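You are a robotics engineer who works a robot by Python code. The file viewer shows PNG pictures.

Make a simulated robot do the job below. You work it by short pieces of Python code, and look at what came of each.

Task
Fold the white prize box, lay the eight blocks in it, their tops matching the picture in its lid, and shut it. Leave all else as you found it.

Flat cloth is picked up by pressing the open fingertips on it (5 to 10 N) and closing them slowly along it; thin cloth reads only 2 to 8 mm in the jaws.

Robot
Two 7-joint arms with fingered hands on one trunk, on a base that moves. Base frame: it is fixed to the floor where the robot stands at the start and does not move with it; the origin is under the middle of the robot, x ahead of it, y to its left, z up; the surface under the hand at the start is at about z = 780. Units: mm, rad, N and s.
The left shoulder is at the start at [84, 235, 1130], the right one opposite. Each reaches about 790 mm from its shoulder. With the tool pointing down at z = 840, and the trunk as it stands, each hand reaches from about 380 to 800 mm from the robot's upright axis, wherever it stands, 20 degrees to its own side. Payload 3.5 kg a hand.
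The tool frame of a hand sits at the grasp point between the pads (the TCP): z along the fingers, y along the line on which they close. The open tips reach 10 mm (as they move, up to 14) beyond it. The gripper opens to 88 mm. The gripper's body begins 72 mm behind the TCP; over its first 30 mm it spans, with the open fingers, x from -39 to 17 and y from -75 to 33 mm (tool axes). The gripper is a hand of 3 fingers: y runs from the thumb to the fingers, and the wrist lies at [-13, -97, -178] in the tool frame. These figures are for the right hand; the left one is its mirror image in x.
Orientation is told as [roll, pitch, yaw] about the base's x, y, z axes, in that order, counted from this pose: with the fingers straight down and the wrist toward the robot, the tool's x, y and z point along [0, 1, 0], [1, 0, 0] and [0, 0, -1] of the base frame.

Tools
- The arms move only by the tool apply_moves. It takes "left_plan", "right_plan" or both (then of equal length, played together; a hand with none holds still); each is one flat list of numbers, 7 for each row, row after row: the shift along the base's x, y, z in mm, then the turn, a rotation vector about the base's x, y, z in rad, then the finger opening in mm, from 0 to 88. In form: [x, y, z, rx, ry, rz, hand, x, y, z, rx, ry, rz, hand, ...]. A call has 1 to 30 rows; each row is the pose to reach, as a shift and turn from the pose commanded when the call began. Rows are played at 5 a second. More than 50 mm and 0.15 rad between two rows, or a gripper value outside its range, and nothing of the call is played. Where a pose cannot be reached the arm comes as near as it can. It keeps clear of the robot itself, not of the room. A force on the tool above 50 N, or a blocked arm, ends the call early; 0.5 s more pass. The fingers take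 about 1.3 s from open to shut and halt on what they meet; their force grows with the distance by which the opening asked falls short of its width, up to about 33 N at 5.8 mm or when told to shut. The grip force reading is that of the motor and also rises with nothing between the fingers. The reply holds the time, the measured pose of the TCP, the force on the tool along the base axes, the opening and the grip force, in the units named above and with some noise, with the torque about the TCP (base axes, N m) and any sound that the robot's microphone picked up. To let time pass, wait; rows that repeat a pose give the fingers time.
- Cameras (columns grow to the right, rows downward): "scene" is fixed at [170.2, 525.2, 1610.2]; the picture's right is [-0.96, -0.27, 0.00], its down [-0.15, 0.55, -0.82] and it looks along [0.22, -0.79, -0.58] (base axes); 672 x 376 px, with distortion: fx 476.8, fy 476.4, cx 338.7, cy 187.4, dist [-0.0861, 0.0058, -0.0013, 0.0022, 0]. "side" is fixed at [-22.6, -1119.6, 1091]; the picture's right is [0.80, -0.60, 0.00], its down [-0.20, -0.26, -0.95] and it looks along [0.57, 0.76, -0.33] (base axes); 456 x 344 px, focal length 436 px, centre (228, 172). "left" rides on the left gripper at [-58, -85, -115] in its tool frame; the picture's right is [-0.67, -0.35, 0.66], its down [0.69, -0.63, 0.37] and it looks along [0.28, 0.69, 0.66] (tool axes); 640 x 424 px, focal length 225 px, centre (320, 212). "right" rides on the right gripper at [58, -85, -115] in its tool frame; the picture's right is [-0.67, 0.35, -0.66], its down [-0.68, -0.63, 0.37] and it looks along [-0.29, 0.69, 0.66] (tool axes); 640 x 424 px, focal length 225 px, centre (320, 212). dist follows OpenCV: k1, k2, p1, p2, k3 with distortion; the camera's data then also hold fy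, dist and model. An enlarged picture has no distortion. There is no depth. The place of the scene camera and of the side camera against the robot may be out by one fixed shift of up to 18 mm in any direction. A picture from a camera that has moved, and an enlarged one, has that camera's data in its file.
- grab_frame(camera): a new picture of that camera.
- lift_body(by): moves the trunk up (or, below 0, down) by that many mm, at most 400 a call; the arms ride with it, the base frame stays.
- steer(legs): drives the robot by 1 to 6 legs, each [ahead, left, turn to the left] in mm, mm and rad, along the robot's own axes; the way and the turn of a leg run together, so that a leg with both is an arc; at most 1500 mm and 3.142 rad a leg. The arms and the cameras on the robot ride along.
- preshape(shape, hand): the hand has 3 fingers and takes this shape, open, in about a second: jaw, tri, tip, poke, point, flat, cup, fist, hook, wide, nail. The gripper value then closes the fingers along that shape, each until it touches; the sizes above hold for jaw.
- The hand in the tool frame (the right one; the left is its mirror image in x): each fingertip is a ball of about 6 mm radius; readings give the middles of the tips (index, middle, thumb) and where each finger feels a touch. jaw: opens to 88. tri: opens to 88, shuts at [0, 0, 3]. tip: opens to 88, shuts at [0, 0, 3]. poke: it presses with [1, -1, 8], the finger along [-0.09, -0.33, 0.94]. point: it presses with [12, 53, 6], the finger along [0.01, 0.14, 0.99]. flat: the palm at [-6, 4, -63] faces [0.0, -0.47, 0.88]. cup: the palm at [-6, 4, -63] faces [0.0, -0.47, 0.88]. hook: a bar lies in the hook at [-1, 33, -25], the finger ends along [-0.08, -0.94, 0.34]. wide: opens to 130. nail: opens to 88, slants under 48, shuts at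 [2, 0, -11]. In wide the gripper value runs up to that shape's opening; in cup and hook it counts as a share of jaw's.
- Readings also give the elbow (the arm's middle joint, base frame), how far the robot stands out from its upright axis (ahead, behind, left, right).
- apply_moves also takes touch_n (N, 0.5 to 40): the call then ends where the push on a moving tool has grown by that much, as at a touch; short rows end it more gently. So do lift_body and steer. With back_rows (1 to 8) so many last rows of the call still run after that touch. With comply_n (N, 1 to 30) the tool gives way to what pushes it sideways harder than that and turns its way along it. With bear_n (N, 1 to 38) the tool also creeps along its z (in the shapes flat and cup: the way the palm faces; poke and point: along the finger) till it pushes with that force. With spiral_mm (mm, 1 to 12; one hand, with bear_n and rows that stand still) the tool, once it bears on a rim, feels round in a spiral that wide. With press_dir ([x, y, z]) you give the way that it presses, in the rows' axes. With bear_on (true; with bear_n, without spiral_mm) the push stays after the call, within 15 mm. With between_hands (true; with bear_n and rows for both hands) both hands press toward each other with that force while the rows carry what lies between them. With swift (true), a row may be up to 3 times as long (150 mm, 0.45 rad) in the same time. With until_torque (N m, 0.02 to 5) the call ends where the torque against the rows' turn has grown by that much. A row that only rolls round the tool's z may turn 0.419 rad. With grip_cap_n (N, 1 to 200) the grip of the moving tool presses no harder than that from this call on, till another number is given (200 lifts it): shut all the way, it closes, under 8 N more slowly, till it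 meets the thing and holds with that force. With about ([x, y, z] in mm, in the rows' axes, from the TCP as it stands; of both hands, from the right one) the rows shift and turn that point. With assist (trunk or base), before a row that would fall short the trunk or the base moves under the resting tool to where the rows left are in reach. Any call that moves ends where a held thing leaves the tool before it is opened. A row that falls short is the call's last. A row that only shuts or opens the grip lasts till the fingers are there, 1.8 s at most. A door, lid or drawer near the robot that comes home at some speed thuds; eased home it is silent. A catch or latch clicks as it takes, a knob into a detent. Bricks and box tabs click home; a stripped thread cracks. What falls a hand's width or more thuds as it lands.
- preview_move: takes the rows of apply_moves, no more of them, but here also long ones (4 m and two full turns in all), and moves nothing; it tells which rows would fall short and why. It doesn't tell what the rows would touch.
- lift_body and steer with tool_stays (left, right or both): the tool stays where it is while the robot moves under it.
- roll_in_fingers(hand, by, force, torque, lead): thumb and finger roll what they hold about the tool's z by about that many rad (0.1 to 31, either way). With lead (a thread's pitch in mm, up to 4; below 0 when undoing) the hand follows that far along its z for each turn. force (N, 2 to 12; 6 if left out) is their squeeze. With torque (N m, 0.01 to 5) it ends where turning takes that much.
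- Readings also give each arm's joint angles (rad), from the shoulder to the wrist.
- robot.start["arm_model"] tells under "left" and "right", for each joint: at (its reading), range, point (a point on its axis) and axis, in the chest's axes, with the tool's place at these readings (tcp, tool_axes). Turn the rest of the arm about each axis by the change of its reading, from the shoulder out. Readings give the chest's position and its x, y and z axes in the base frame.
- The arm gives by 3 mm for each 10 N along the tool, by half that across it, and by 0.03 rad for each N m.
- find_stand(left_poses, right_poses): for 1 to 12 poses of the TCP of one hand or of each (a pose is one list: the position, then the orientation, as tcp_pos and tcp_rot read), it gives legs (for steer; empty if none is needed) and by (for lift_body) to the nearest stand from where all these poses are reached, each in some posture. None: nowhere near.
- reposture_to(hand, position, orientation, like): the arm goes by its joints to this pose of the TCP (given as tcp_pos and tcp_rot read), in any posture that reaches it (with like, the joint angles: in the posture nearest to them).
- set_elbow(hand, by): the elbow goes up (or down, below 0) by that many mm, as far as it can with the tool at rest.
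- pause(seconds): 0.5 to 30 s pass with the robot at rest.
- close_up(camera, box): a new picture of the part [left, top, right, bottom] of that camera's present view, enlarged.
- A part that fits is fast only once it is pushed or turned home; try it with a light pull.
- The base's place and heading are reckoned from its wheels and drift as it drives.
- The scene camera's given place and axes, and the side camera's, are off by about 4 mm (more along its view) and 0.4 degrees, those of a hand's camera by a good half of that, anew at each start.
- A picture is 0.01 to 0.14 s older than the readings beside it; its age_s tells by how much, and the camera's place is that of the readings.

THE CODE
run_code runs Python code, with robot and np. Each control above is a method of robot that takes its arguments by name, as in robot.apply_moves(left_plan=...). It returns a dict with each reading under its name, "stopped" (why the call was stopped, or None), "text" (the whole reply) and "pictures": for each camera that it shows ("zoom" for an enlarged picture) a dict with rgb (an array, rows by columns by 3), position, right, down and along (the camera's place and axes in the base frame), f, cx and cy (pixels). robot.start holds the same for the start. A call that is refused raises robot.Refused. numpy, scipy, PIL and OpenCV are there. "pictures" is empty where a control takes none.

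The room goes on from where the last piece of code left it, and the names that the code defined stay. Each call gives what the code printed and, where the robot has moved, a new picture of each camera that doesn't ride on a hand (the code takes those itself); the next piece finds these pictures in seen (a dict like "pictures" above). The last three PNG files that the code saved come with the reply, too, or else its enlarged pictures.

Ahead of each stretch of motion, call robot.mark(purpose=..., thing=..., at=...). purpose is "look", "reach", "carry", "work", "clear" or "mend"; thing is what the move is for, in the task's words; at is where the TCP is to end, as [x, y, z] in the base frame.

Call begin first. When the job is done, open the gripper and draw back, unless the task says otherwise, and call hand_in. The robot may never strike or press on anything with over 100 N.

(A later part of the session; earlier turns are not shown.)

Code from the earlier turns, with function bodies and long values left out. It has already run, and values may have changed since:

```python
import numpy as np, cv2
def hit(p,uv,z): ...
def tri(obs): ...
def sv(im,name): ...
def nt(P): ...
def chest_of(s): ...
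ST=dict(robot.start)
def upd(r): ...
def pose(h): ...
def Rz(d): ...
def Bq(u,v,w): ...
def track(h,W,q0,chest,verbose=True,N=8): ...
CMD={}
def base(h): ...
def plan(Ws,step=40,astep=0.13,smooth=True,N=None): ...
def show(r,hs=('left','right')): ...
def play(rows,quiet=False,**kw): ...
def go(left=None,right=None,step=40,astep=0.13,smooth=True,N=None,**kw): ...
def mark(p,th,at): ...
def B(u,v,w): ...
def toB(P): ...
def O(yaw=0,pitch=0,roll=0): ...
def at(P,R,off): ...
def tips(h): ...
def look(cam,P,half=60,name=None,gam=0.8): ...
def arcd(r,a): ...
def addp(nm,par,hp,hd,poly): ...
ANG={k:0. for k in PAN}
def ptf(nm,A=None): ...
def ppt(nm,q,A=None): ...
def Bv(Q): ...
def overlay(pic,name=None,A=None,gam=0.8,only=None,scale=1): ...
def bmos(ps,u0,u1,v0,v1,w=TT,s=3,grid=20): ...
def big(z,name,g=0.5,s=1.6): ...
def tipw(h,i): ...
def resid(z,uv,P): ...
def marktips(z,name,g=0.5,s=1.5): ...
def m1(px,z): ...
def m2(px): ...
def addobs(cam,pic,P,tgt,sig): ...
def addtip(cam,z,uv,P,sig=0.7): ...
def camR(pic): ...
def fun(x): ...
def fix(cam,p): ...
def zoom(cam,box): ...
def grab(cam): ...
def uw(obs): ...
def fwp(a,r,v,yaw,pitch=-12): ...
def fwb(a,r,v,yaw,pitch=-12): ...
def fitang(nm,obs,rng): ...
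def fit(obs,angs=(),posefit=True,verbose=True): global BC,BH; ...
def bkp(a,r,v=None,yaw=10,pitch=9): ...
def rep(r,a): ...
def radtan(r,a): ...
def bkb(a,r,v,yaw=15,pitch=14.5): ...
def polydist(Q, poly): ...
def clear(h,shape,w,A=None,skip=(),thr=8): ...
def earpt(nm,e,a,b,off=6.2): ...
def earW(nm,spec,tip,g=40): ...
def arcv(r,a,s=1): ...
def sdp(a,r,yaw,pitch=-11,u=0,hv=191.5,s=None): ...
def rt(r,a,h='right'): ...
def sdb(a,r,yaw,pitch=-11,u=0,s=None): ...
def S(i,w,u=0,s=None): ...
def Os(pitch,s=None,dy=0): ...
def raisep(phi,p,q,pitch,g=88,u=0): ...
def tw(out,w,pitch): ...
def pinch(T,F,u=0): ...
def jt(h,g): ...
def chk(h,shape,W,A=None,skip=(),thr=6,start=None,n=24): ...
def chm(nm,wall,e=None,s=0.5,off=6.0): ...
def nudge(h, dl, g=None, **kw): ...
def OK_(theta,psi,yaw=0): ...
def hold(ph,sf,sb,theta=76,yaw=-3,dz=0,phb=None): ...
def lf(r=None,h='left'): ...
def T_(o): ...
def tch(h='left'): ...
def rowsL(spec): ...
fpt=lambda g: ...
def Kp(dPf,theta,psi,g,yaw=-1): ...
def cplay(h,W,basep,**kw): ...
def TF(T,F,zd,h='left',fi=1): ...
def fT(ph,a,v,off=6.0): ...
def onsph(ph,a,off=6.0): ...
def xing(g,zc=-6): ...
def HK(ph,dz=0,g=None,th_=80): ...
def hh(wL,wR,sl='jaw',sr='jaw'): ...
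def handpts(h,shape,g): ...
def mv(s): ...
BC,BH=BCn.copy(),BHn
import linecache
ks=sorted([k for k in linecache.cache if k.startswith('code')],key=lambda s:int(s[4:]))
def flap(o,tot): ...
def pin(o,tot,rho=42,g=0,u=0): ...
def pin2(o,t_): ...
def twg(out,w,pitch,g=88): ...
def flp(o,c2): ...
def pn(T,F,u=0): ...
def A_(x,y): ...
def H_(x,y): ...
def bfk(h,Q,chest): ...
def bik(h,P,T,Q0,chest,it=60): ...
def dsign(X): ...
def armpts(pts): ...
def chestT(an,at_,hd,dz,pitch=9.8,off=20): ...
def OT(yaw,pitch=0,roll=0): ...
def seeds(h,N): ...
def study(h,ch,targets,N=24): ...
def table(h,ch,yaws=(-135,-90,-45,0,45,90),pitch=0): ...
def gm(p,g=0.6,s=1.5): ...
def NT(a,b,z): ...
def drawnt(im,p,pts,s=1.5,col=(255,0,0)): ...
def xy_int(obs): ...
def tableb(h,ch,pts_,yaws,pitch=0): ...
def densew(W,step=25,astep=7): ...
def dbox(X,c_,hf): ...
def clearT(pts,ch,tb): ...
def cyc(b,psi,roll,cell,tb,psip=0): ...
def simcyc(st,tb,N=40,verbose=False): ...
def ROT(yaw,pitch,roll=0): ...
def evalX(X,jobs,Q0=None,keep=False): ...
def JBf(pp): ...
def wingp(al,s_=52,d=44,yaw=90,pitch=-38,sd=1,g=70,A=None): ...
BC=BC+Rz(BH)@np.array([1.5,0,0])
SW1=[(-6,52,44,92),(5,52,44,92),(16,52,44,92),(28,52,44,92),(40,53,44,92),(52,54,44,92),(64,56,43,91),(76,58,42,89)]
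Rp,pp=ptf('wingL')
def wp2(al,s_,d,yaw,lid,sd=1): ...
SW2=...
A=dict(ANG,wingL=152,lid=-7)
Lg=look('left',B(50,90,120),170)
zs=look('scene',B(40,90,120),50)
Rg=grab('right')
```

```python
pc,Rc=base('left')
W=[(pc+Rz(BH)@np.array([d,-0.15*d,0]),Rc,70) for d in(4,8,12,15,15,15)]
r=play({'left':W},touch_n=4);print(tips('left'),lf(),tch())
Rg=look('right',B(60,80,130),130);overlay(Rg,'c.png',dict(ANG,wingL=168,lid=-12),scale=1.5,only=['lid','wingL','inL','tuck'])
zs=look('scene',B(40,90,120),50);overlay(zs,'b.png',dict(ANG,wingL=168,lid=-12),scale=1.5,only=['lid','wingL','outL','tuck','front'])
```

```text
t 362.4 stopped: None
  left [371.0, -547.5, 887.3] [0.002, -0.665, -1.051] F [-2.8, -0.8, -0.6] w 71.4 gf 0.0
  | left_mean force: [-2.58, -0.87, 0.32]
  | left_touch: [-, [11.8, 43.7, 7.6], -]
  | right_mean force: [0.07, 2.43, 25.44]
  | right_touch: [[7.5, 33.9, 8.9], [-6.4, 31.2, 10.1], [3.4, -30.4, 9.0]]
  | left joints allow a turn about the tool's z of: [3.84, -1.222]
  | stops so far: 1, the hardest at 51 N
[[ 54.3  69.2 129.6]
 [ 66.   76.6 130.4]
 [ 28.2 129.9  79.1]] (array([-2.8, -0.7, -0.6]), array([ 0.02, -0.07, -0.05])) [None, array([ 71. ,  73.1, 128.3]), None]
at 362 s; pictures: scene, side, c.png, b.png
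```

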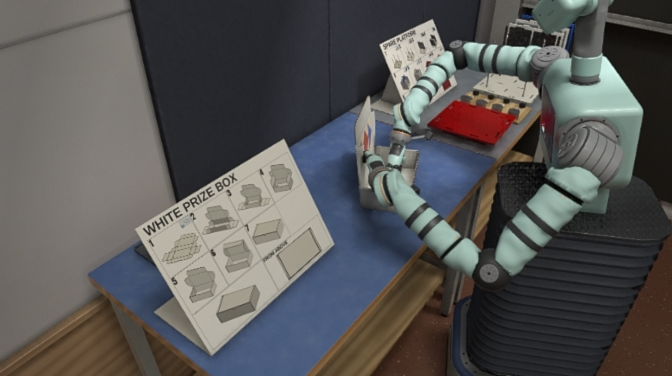

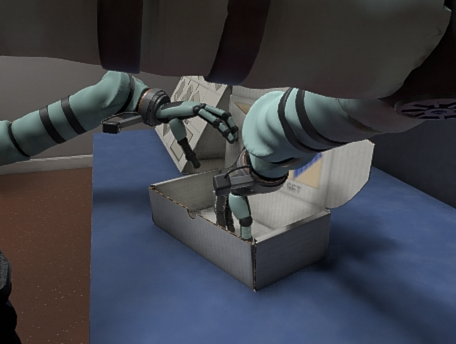

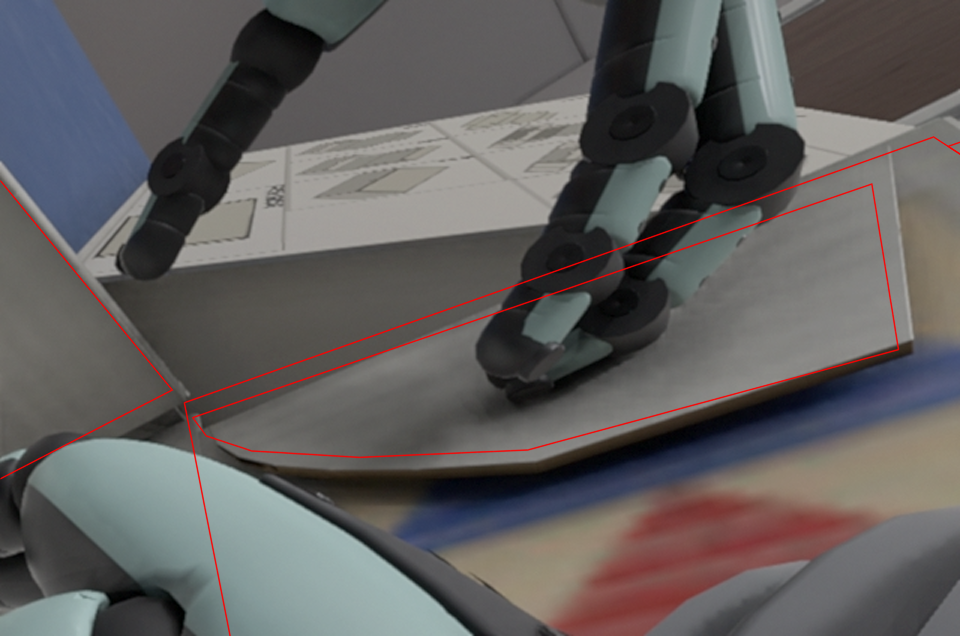

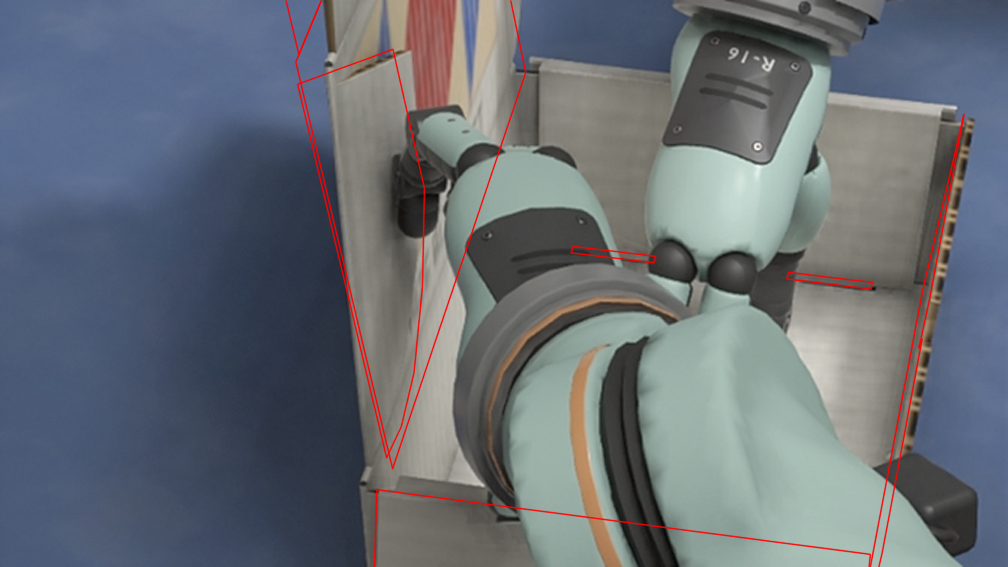

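```python
SR=[(152,62,39,62,-6),(138,62,39,68,-2),(124,62,39,74,0),(111,62,39,79,1),(100,62,39,83,1),(91,62,39,86,1),(83,62,39,88,1),(76,62,39,89,1),(68,62,41,89,1)]
W=[wp2(*k) for k in SR]+[(B(14,178,110),O(-88,-36),70)]
mark('clear','left wing of the lid',W[-1][0])
r=play({'left':W});print(tips('left'),lf(),tch())
A=dict(ANG,wingL=85,lid=2)
Lg=look('left',B(40,120,110),170);overlay(Lg,'a.png',A,scale=1.5,only=['lid','wingL','outL','tuck'])
zs=look('scene',B(40,100,110),50);overlay(zs,'b.png',A,scale=1.5,only=['lid','wingL','outL','tuck','front'])
Rg=grab('right');overlay(Rg,'c.png',A,scale=1.5,only=['lid','wingL','inL','tuck'])
```

```text
t 364.9 stopped: None
  left [338.9, -471.7, 889.5] [0.003, -0.628, -1.507] F [0.6, -0.1, 0.6] w 72.5 gf 0.1
  | right_touch: [[7.7, 33.0, 8.9], [-6.3, 31.7, 10.4], [2.8, -30.1, 9.0]]
  | left joints allow a turn about the tool's z of: [1.222, -2.618]
  | stops so far: 1, the hardest at 51 N
[[  9.4 143.4 130.5]
 [ 23.7 144.2 130.3]
 [ 12.6 211.3  82.5]] (array([ 0.6, -0.1,  0.6]), array([ 0.01, -0.04,  0.  ])) [None, array([ 26.1, 139.7, 129.1]), None]
at 365 s; pictures: scene, side, a.png, b.png, c.png
```

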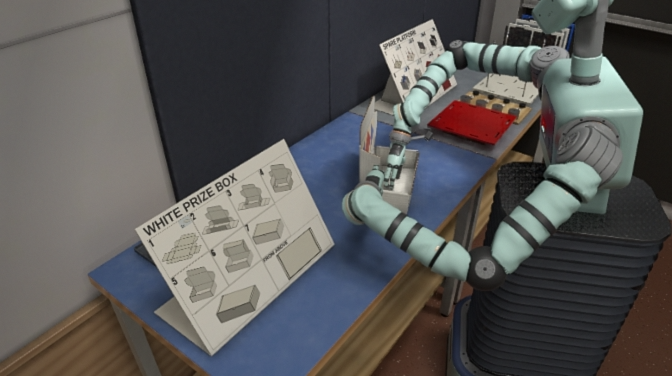

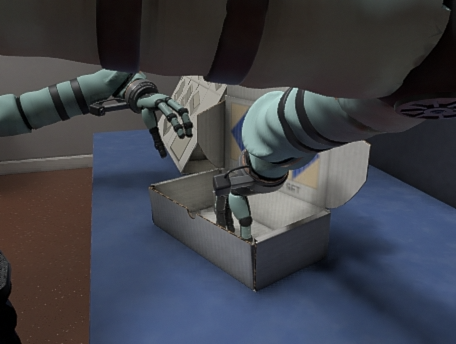

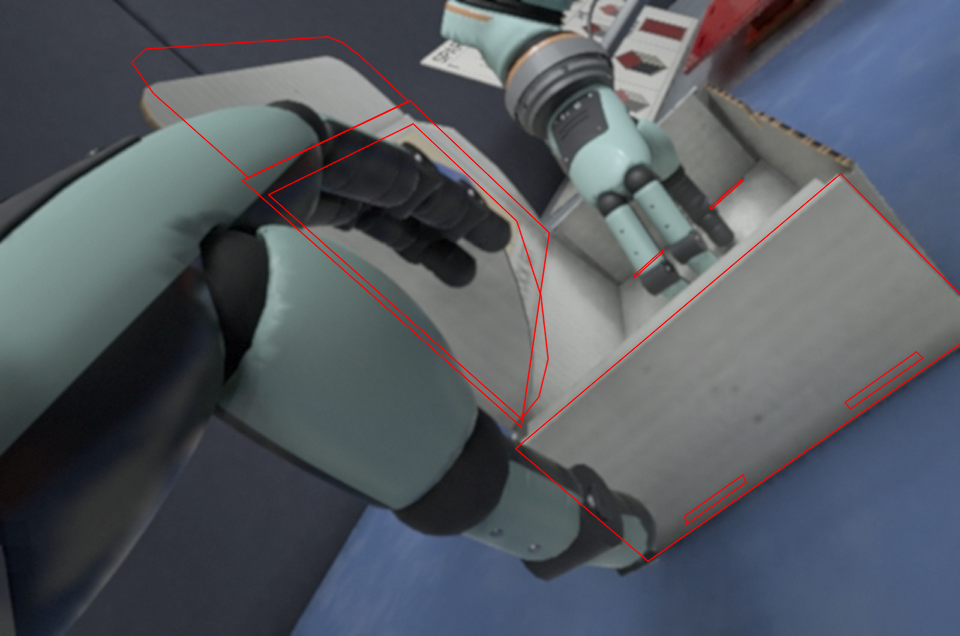

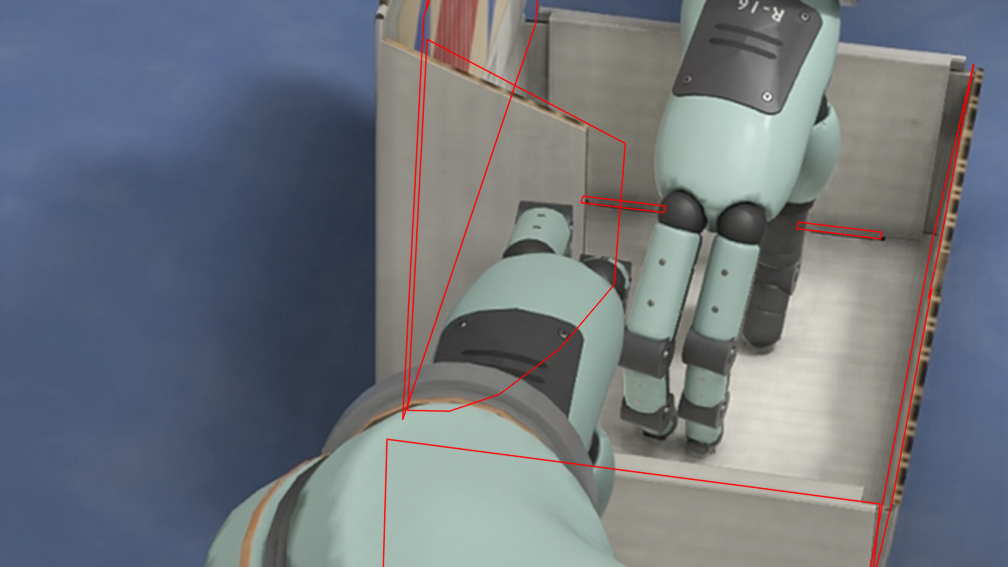

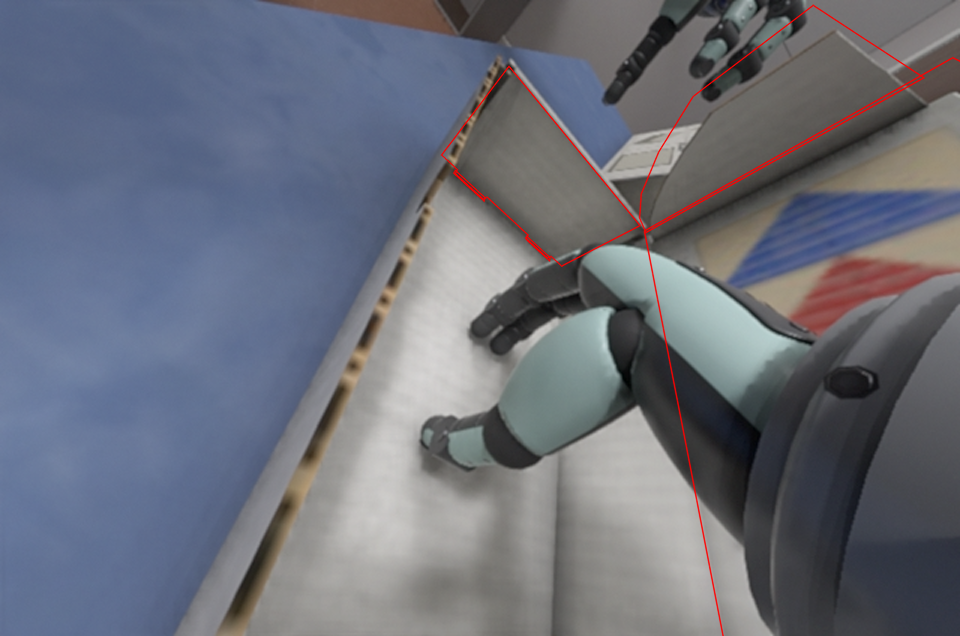

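```python
ANG.update(wingL=58,lid=0,back=87)
zz=zoom('scene',[360,10,500,130]);sv(gm(zz),'a.png');pS=grab('scene')
print('bottom-left',nt(hit(pS,(411,118),783)),'top-left',nt(tri([(pS,(380,42)),(Lg,A_(421,64))])[0]),tri([(pS,(380,42)),(Lg,A_(421,64))])[1])
def wr(al,s_,d,yaw,lid,pitch=-31): return wingp(al,s_,d,yaw,pitch=pitch,sd=-1,A=dict(ANG,back=89,lid=lid+1))
pr,Rr=pose('right')
w0=wr(-14,50,45,90,-2)
WR=[(pr+[0,0,30],Rr,60),(B(-12,-45,88),O(80,-6),66),(B(0,-125,98),O(86,-20),70),(B(34,-198,96),O(88,-29),70),(B(66,-214,96),O(90,-31),70),(B(90,-206,98),O(90,-31),70),w0]
print(chk('right','jaw',WR[1:],start=WR[0],n=60,thr=9),toB(w0[0]))
_=track('right',WR+[wr(60,56,43,90,10),wr(150,62,39,64,-6)],ST['right_joint angles'],chest_of(ST))
print([nt(w[0]+w[1]@[-13,-97,-178]).round() for w in WR[3:]],[nt(w[0]+w[1]@[70,-92,-122]).round() for w in WR[3:]])
WL=[(B(-16,176,110),O(-86,-32),70),(B(-30,120,112),O(-80,-18),66),(B(-20,40,92),O(-76,-4),58),(B(-14,8,55),O(-76,0),56),(B(-14,6,18),O(-76,0),56)]
print(chk('left','jaw',WL,n=60,thr=9))
rows=plan({'left':WL,'right':WR},step=26,astep=0.11);print(len(rows['left']),[hh(a,b)[0] for a,b in zip(rows['left'],rows['right'])])
```

```text
bottom-left [ 715.6 -930.3  783. ] top-left [ 874.8 -934.5 1048.1] [1.5, 1.5]
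{'wingR/md0': (4, 487), 'wingR/md1': (5, 487), 'wingR/ix0': (5, 527), 'wingR/ix1': (6, 538), 'wingR/ix2': (6, 599)} [  92.3 -188.6  100.4]
[ 322. -670.  822.] [ 1.44  0.98 -1.53  1.79  1.8  -0.66 -0.14] err0.000 elbow [  187. -1002.  1106.]
[ 322. -697.  868.] [ 1.38  1.13 -1.39  1.84  2.09 -0.73 -0.44] err0.001 elbow [  162. -1039.  1115.]
[ 337. -776.  878.] [ 1.04  1.24 -1.05  1.65  2.68 -1.   -1.08] err0.000 elbow [  112. -1083.  1078.]
[ 374. -848.  876.] [ 0.83  1.06 -0.63  1.23  2.83 -1.55 -1.08] err0.001 elbow [  106. -1067.  1017.]
[ 406. -863.  876.] [ 0.94  0.89 -0.49  0.89  2.83 -1.87 -1.01] err0.001 elbow [  140. -1026.  1005.]
[ 430. -854.  878.] [ 1.05  0.81 -0.52  0.69  2.83 -1.95 -1.02] err0.001 elbow [ 166. -998. 1016.]
[ 432. -836.  880.] [ 1.05  0.8  -0.52  0.75  2.8  -1.89 -1.02] err0.000 elbow [ 166. -996. 1013.]
[ 368. -825.  886.] [ 0.78  0.96 -0.46  1.27  2.73 -1.63 -0.96] err0.001 elbow [  105. -1053.   992.]
[ 360. -760.  893.] [ 0.59  1.04 -0.47  1.81  2.09 -0.78 -0.65] err0.000 elbow [   61. -1081.   984.]
[array([ 727., -812.,  985.]), array([ 769., -815.,  979.]), array([ 788., -798.,  981.]), array([ 784., -782.,  983.])] [array([ 638., -813.,  938.]), array([ 680., -818.,  933.]), array([ 699., -801.,  935.]), array([ 694., -784.,  938.])]
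{'wingL/ix0': (7, 0), 'wingL/md0': (-4, 0), 'wingL/md1': (1, 0), 'base/th0': (7, 599), 'base/ix0': (6, 599), 'base/md0': (6, 599)}
14 [113, 103, 96, 98, 105, 110, 115, 119, 122, 127, 132, 140, 148, 142]
at 365 s; pictures: a.png
```

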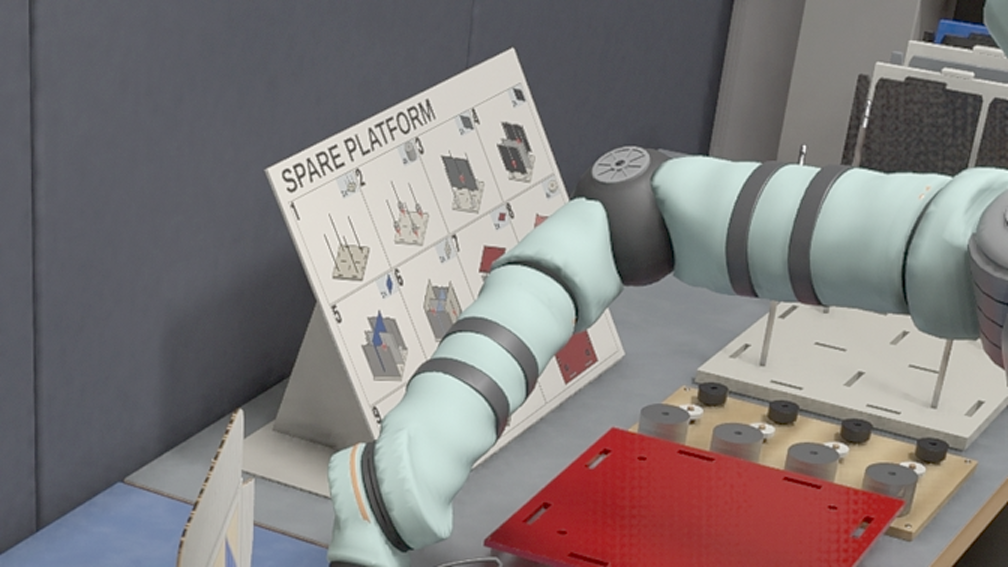

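```python
ANG['wingR']=2
WL=[(B(2,187,110),O(-87,-34),70),(B(-22,176,110),O(-86,-31),70),(B(-32,120,112),O(-80,-18),66),(B(-20,40,92),O(-76,-4),58),(B(-14,8,55),O(-76,0),56),(B(-14,6,19),O(-76,0),56)]
up=np.array([0,0,5.]);w0=wr(-20,50,45,90,-2)
WR=[(pr+[0,0,30],Rr,62),(B(-12,-45,88),O(80,-6),66),(B(0,-125,98),O(86,-20),70),(B(34,-202,96),O(88,-29),70),(B(68,-218,96),O(90,-31),70),(B(94,-208,98),O(90,-31),70),w0]
WR=[(w[0]+up,w[1],w[2]) for w in WR]
mark('reach','right wing of the lid',w0[0])
r=go(left=WL,right=WR,step=26,astep=0.11);print(toB(pose('right')[0]),toB(WR[-1][0]),ST['right_elbow'],ST['right_joint angles'])
if not r['stopped']:
    r=upd(robot.apply_moves(left_plan=[0,0,0,0,0,0,56]*4,bear_n=26,bear_on=True));CMD.pop('left',None);show(r);print(tips('left'),tips('right'))
Rg=look('right',B(40,-130,100),150);overlay(Rg,'a.png',scale=1.5,only=['lid','wingR','outR','tuck'])
Lg=grab('left');overlay(Lg,'b.png',scale=1.5,only=['lid','wingR','inR','tuck'])
```

```text
t 368.8 stopped: None
  left [319.6, -645.1, 797.2] [0.001, 0.0, -1.294] F [-0.1, 0.5, 0.4] w 57.4 gf 0.1
  right [436.3, -838.5, 873.9] [0.004, -0.539, 1.606] F [-0.4, 0.5, -0.7] w 70.2 gf 0.0
  | left joints allow a turn about the tool's z of: [1.571, -1.745]
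  | right joints allow a turn about the tool's z of: [3.665, -0.175]
  | stops so far: 1, the hardest at 51 N
[  96.8 -191.    93.9] [  96.6 -186.5  105.4] [167.0, -992.0, 1006.1] [1.03, 0.773, -0.443, 0.756, 2.733, -1.915, -0.983]
t 370.1 stopped: None
  left [318.6, -646.0, 792.1] [0.001, -0.006, -1.294] F [0.6, 0.6, 26.0] w 55.5 gf 0.1
  right [435.1, -835.3, 875.2] [0.002, -0.539, 1.608] F [-0.4, -0.1, -0.2] w 70.2 gf 0.1
  | left_mean force: [0.95, 0.46, 16.43]
  | left_touch: [[-8.2, 36.4, 9.3], [7.9, 33.1, 8.9], [-3.3, -40.1, 9.5]]
  | right_mean force: [-0.1, 0.15, 0.2]
  | left joints allow a turn about the tool's z of: [1.571, -1.745]
  | stops so far: 1, the hardest at 51 N
[[-10.3 -27.6   9.7]
 [  3.3 -23.6   9. ]
 [-22.6  40.9   9.3]] [[  91.  -151.   112.8]
 [ 105.5 -151.1  112.8]
 [  96.2 -221.2   72. ]]
at 370 s; pictures: scene, side, a.png, b.png
```

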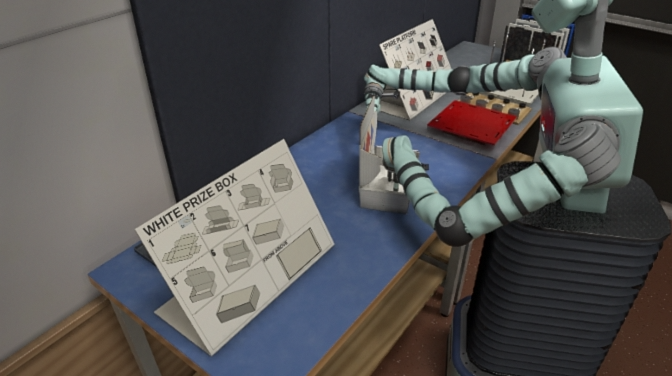

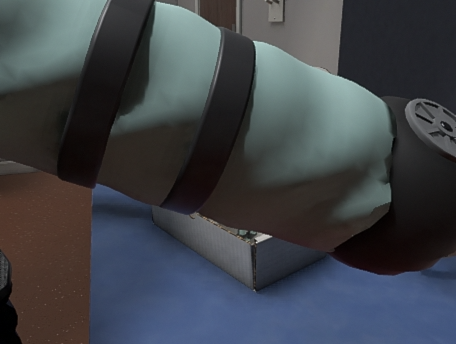

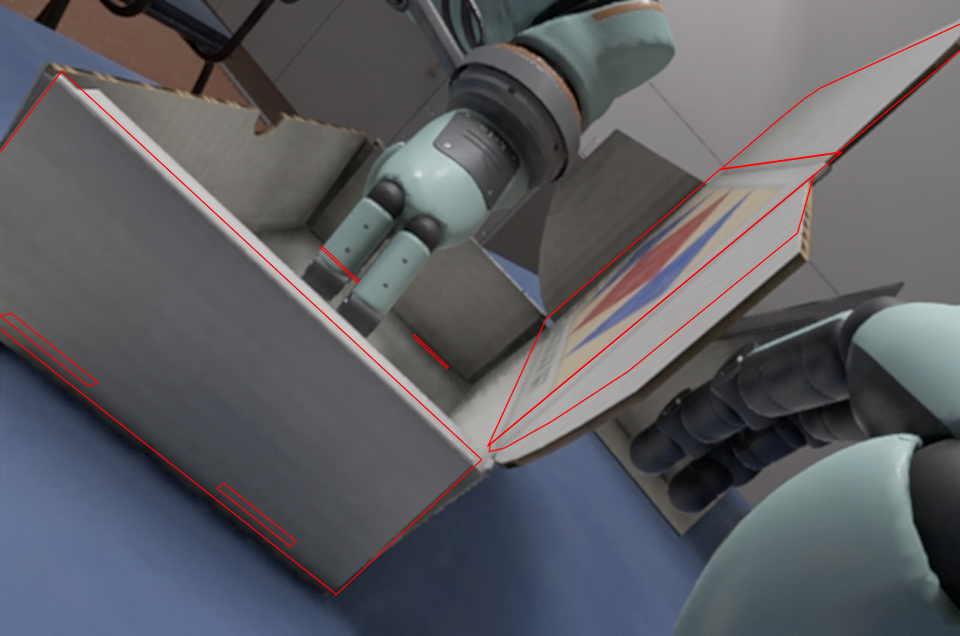

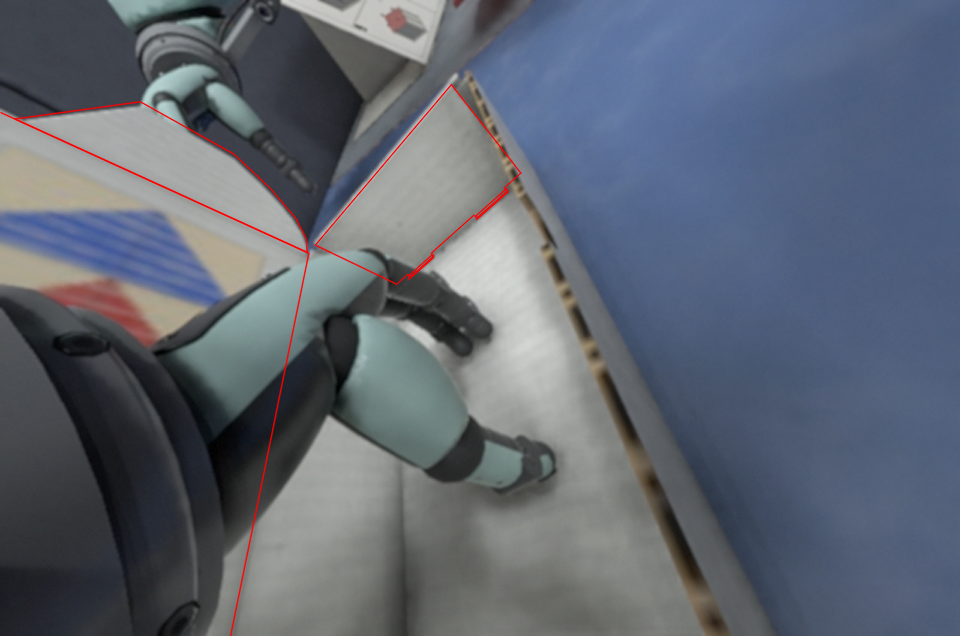

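```python
CMD.pop('right',None)
SWR=[(-8,50,44,90,-2),(0,50,44,90,2),(9,50,43,90,6),(20,51,42,90,10),(33,53,41,90,12),(46,55,40,90,12),(59,57,39,89,12),(72,59,38,88,12),(85,61,38,86,11),(98,62,38,83,8),(111,62,39,79,5),(124,62,39,74,1),(136,62,39,69,-2),(147,62,39,65,-5),(157,62,39,62,-8),(165,62,39,61,-10),(165,62,39,61,-10)]
W=[wr(*k,pitch=-31-6*min(1,max(0,k[0]-40)/80)) for k in SWR];wL=(*pose('left'),56)
print([hh(wL,w)[0] for w in W[8:]],clear('right','jaw',W[-1],dict(ANG,back=89,lid=-9,wingR=165),thr=7))
mark('work','right wing of the lid: fold it inward',W[-1][0])
r=play({'right':W},touch_n=11);print(tips('right'),lf(h='right'),tch('right'),ST['right_elbow'])
A=dict(ANG,wingR=165,lid=-7)
Lg=grab('left');overlay(Lg,'b.png',A,scale=1.5,only=['lid','wingR','inR','tuck'])
Rg=look('right',B(50,-90,120),170);overlay(Rg,'a.png',A,scale=1.5,only=['lid','wingR','outR','tuck'])
```

```text
[94, 86, 79, 73, 67, 65, 64, 66, 66] {'wingR/md0': 0, 'wingR/md1': 7}
t 377.0 stopped: None
  right [371.4, -751.3, 889.7] [-0.004, -0.653, 1.113] F [-0.9, -1.0, -0.1] w 71.3 gf 0.0
  | left_touch: [[-8.1, 33.8, 9.1], [7.4, 32.9, 8.7], [-3.3, -38.9, 8.8]]
  | right_touch: [-, [-12.8, 46.8, 6.3], -]
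  | right joints allow a turn about the tool's z of: [2.269, -3.84]
  | stops so far: 1, the hardest at 51 N
[[  47.5  -68.8  131.3]
 [  60.2  -74.3  132.1]
 [  21.1 -128.6   82.8]] (array([-0.9, -1. , -0.1]), array([ 0.04, -0.01,  0.01])) [None, array([ 65.9, -71.5, 133.2]), None] [40.3, -1020.3, 894.1]
at 377 s; pictures: scene, side, b.png, a.png
```

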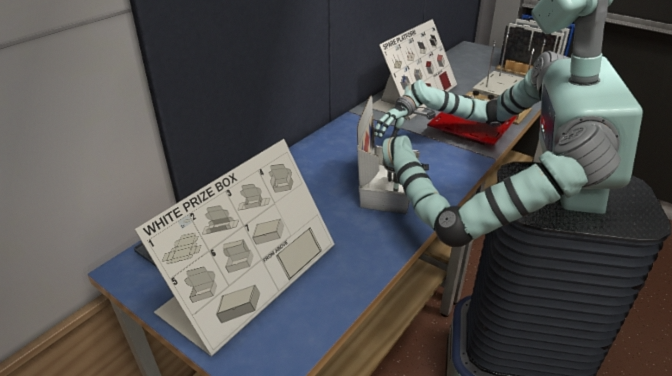

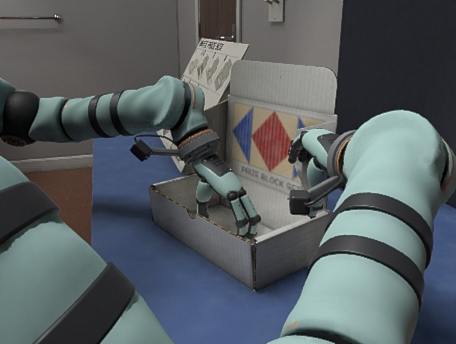

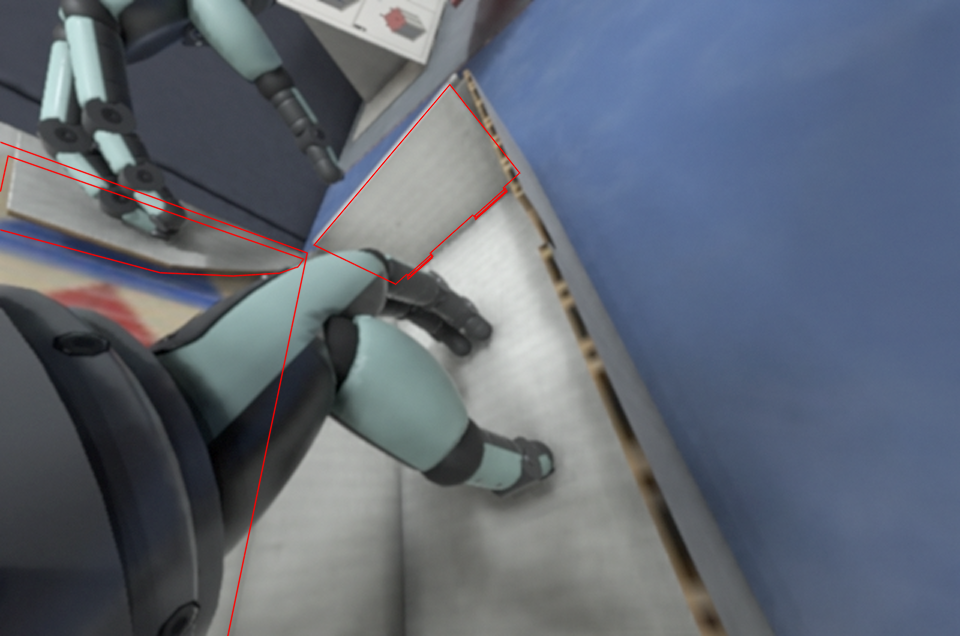

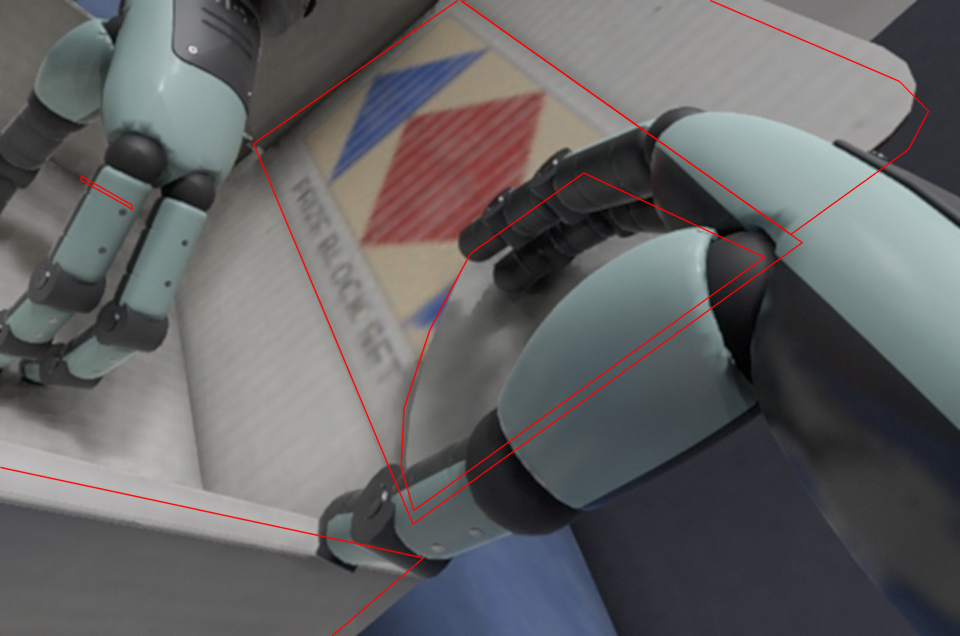

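```python
pc,Rc=base('right')
W=[(pc+Rz(BH)@np.array([d,0.1*d,-0.08*d]),Rc,70) for d in(6,12,17,21,21)]
r=play({'right':W},touch_n=5);print(tips('right'),lf(h='right'),ST['right_elbow'])
Lg=grab('left');overlay(Lg,'b.png',dict(ANG,wingR=170,lid=-17),scale=1.5,only=['lid','wingR','inR','tuck'])
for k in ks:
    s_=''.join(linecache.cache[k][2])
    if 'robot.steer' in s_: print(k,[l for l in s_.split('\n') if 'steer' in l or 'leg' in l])
```

```text
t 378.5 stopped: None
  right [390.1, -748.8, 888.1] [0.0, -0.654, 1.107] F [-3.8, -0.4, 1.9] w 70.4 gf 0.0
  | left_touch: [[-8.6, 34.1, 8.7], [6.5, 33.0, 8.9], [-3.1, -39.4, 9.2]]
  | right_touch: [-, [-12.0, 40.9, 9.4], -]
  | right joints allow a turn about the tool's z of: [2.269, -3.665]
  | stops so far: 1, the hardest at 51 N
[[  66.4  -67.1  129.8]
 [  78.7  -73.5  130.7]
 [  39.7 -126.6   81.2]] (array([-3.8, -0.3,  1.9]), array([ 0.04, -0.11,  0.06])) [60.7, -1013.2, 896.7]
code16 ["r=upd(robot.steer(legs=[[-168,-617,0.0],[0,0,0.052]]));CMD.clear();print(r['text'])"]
at 379 s; pictures: scene, side, b.png
```

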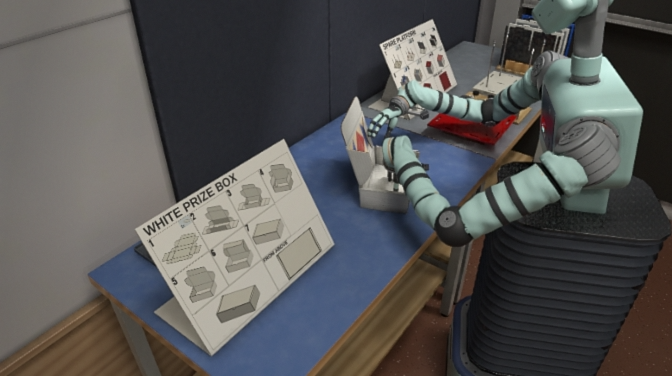

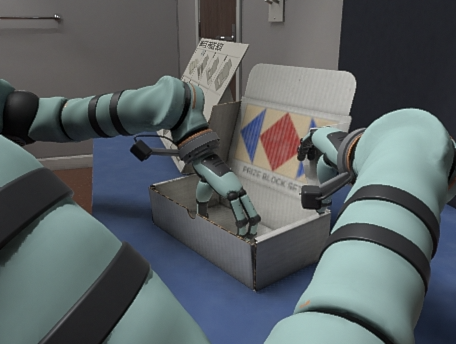

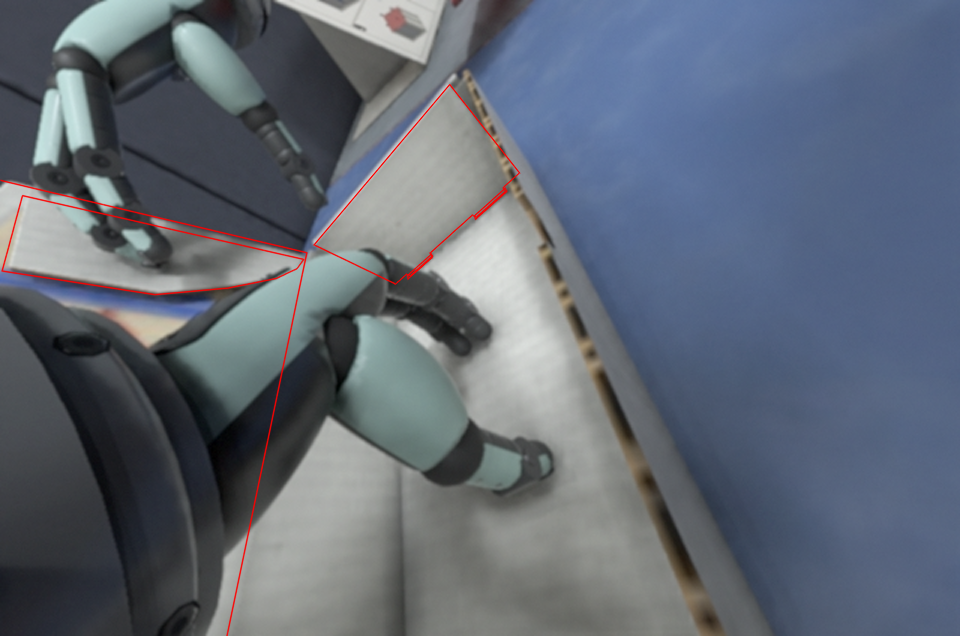

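```python
SR=[(160,62,39,62,-13),(146,62,39,66,-10),(130,62,39,72,-8),(114,62,39,78,-7),(98,62,39,83,-7),(82,62,39,87,-7),(66,62,40,88,-7)]
W1=[wr(*k,pitch=-36) for k in SR]
A=dict(ANG,lid=-5,wingR=58)
W2=[(B(14,-186,108),O(87,-32),66),(B(-14,-178,104),O(86,-26),60),(B(-18,-135,94),O(86,-12),48),(B(-14,-119,70),O(88,-4),36),(B(-12,-118.5,40),O(90,-2),28)]
print(toB(W1[-1][0]),chk('right','jaw',W2,A,start=W1[-1],n=60,thr=8),min(hh((*pose('left'),56),w)[0] for w in W2))
_=track('right',[W1[3],W1[-1]]+W2,ST['right_joint angles'],chest_of(ST))
mark('clear','right wing of the lid',W2[0][0])
r=play({'right':W1+W2[:1]},quiet=True)
mark('reach','right side wall of the box',W2[-1][0])
if not r['stopped']: r=go(right=W2[1:],step=22,astep=0.1)
print(tips('right'),ST['right_elbow'],lf(h='right'))
Lg=grab('left');overlay(Lg,'b.png',A,scale=1.5,only=['lid','wingR','inR','tuck'])
pD=grab('side');overlay(pD,'a.png',A,scale=2)
```

```text
[  44.9 -168.3  108.8] {'wingR/ix0': (-6, 0), 'wingR/ix1': (-5, 0), 'wingR/ix2': (1, 0), 'wingR/md0': (1, 0), 'wingR/md1': (4, 0)} 33
[ 360. -785.  889.] [ 0.56  0.75 -0.12  1.54  2.35 -1.45 -0.75] err0.000 elbow [   66. -1030.   923.]
[ 384. -818.  889.] [ 0.75  0.77 -0.19  1.19  2.61 -1.79 -0.83] err0.000 elbow [  111. -1019.   954.]
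[ 353. -837.  888.] [ 0.63  0.85 -0.16  1.37  2.58 -1.74 -0.78] err0.000 elbow [   80. -1046.   952.]
[ 325. -830.  884.] [ 0.55  0.9  -0.16  1.58  2.46 -1.64 -0.7 ] err0.000 elbow [   58. -1063.   951.]
[ 320. -787.  874.] [ 0.66  0.91 -0.32  1.74  2.18 -1.58 -0.47] err0.000 elbow [   83. -1054.   964.]
[ 323. -771.  850.] [ 0.74  0.87 -0.44  1.72  2.06 -1.61 -0.4 ] err0.000 elbow [  103. -1038.   965.]
[ 325. -770.  820.] [ 0.73  0.82 -0.48  1.66  2.02 -1.62 -0.46] err0.000 elbow [  103. -1028.   955.]
t 383.4 stopped: None
  right [324.2, -773.1, 819.5] [0.002, -0.036, 1.616] F [-0.4, 0.2, 0.6] w 28.8 gf 0.1
  | left_touch: [[-8.0, 34.1, 9.0], [7.2, 33.0, 9.4], [-3.5, -39.0, 8.4]]
  | right joints allow a turn about the tool's z of: [2.793, -3.665]
  | stops so far: 1, the hardest at 51 N
[[ -18.  -101.5   37.3]
 [  -4.3 -101.5   36.8]
 [ -12.5 -142.8   36.2]] [103.5, -1033.9, 959.4] (array([-0.4,  0.2,  0.6]), array([-0.01,  0.01,  0.  ]))
at 383 s; pictures: scene, side, b.png, a.png
```

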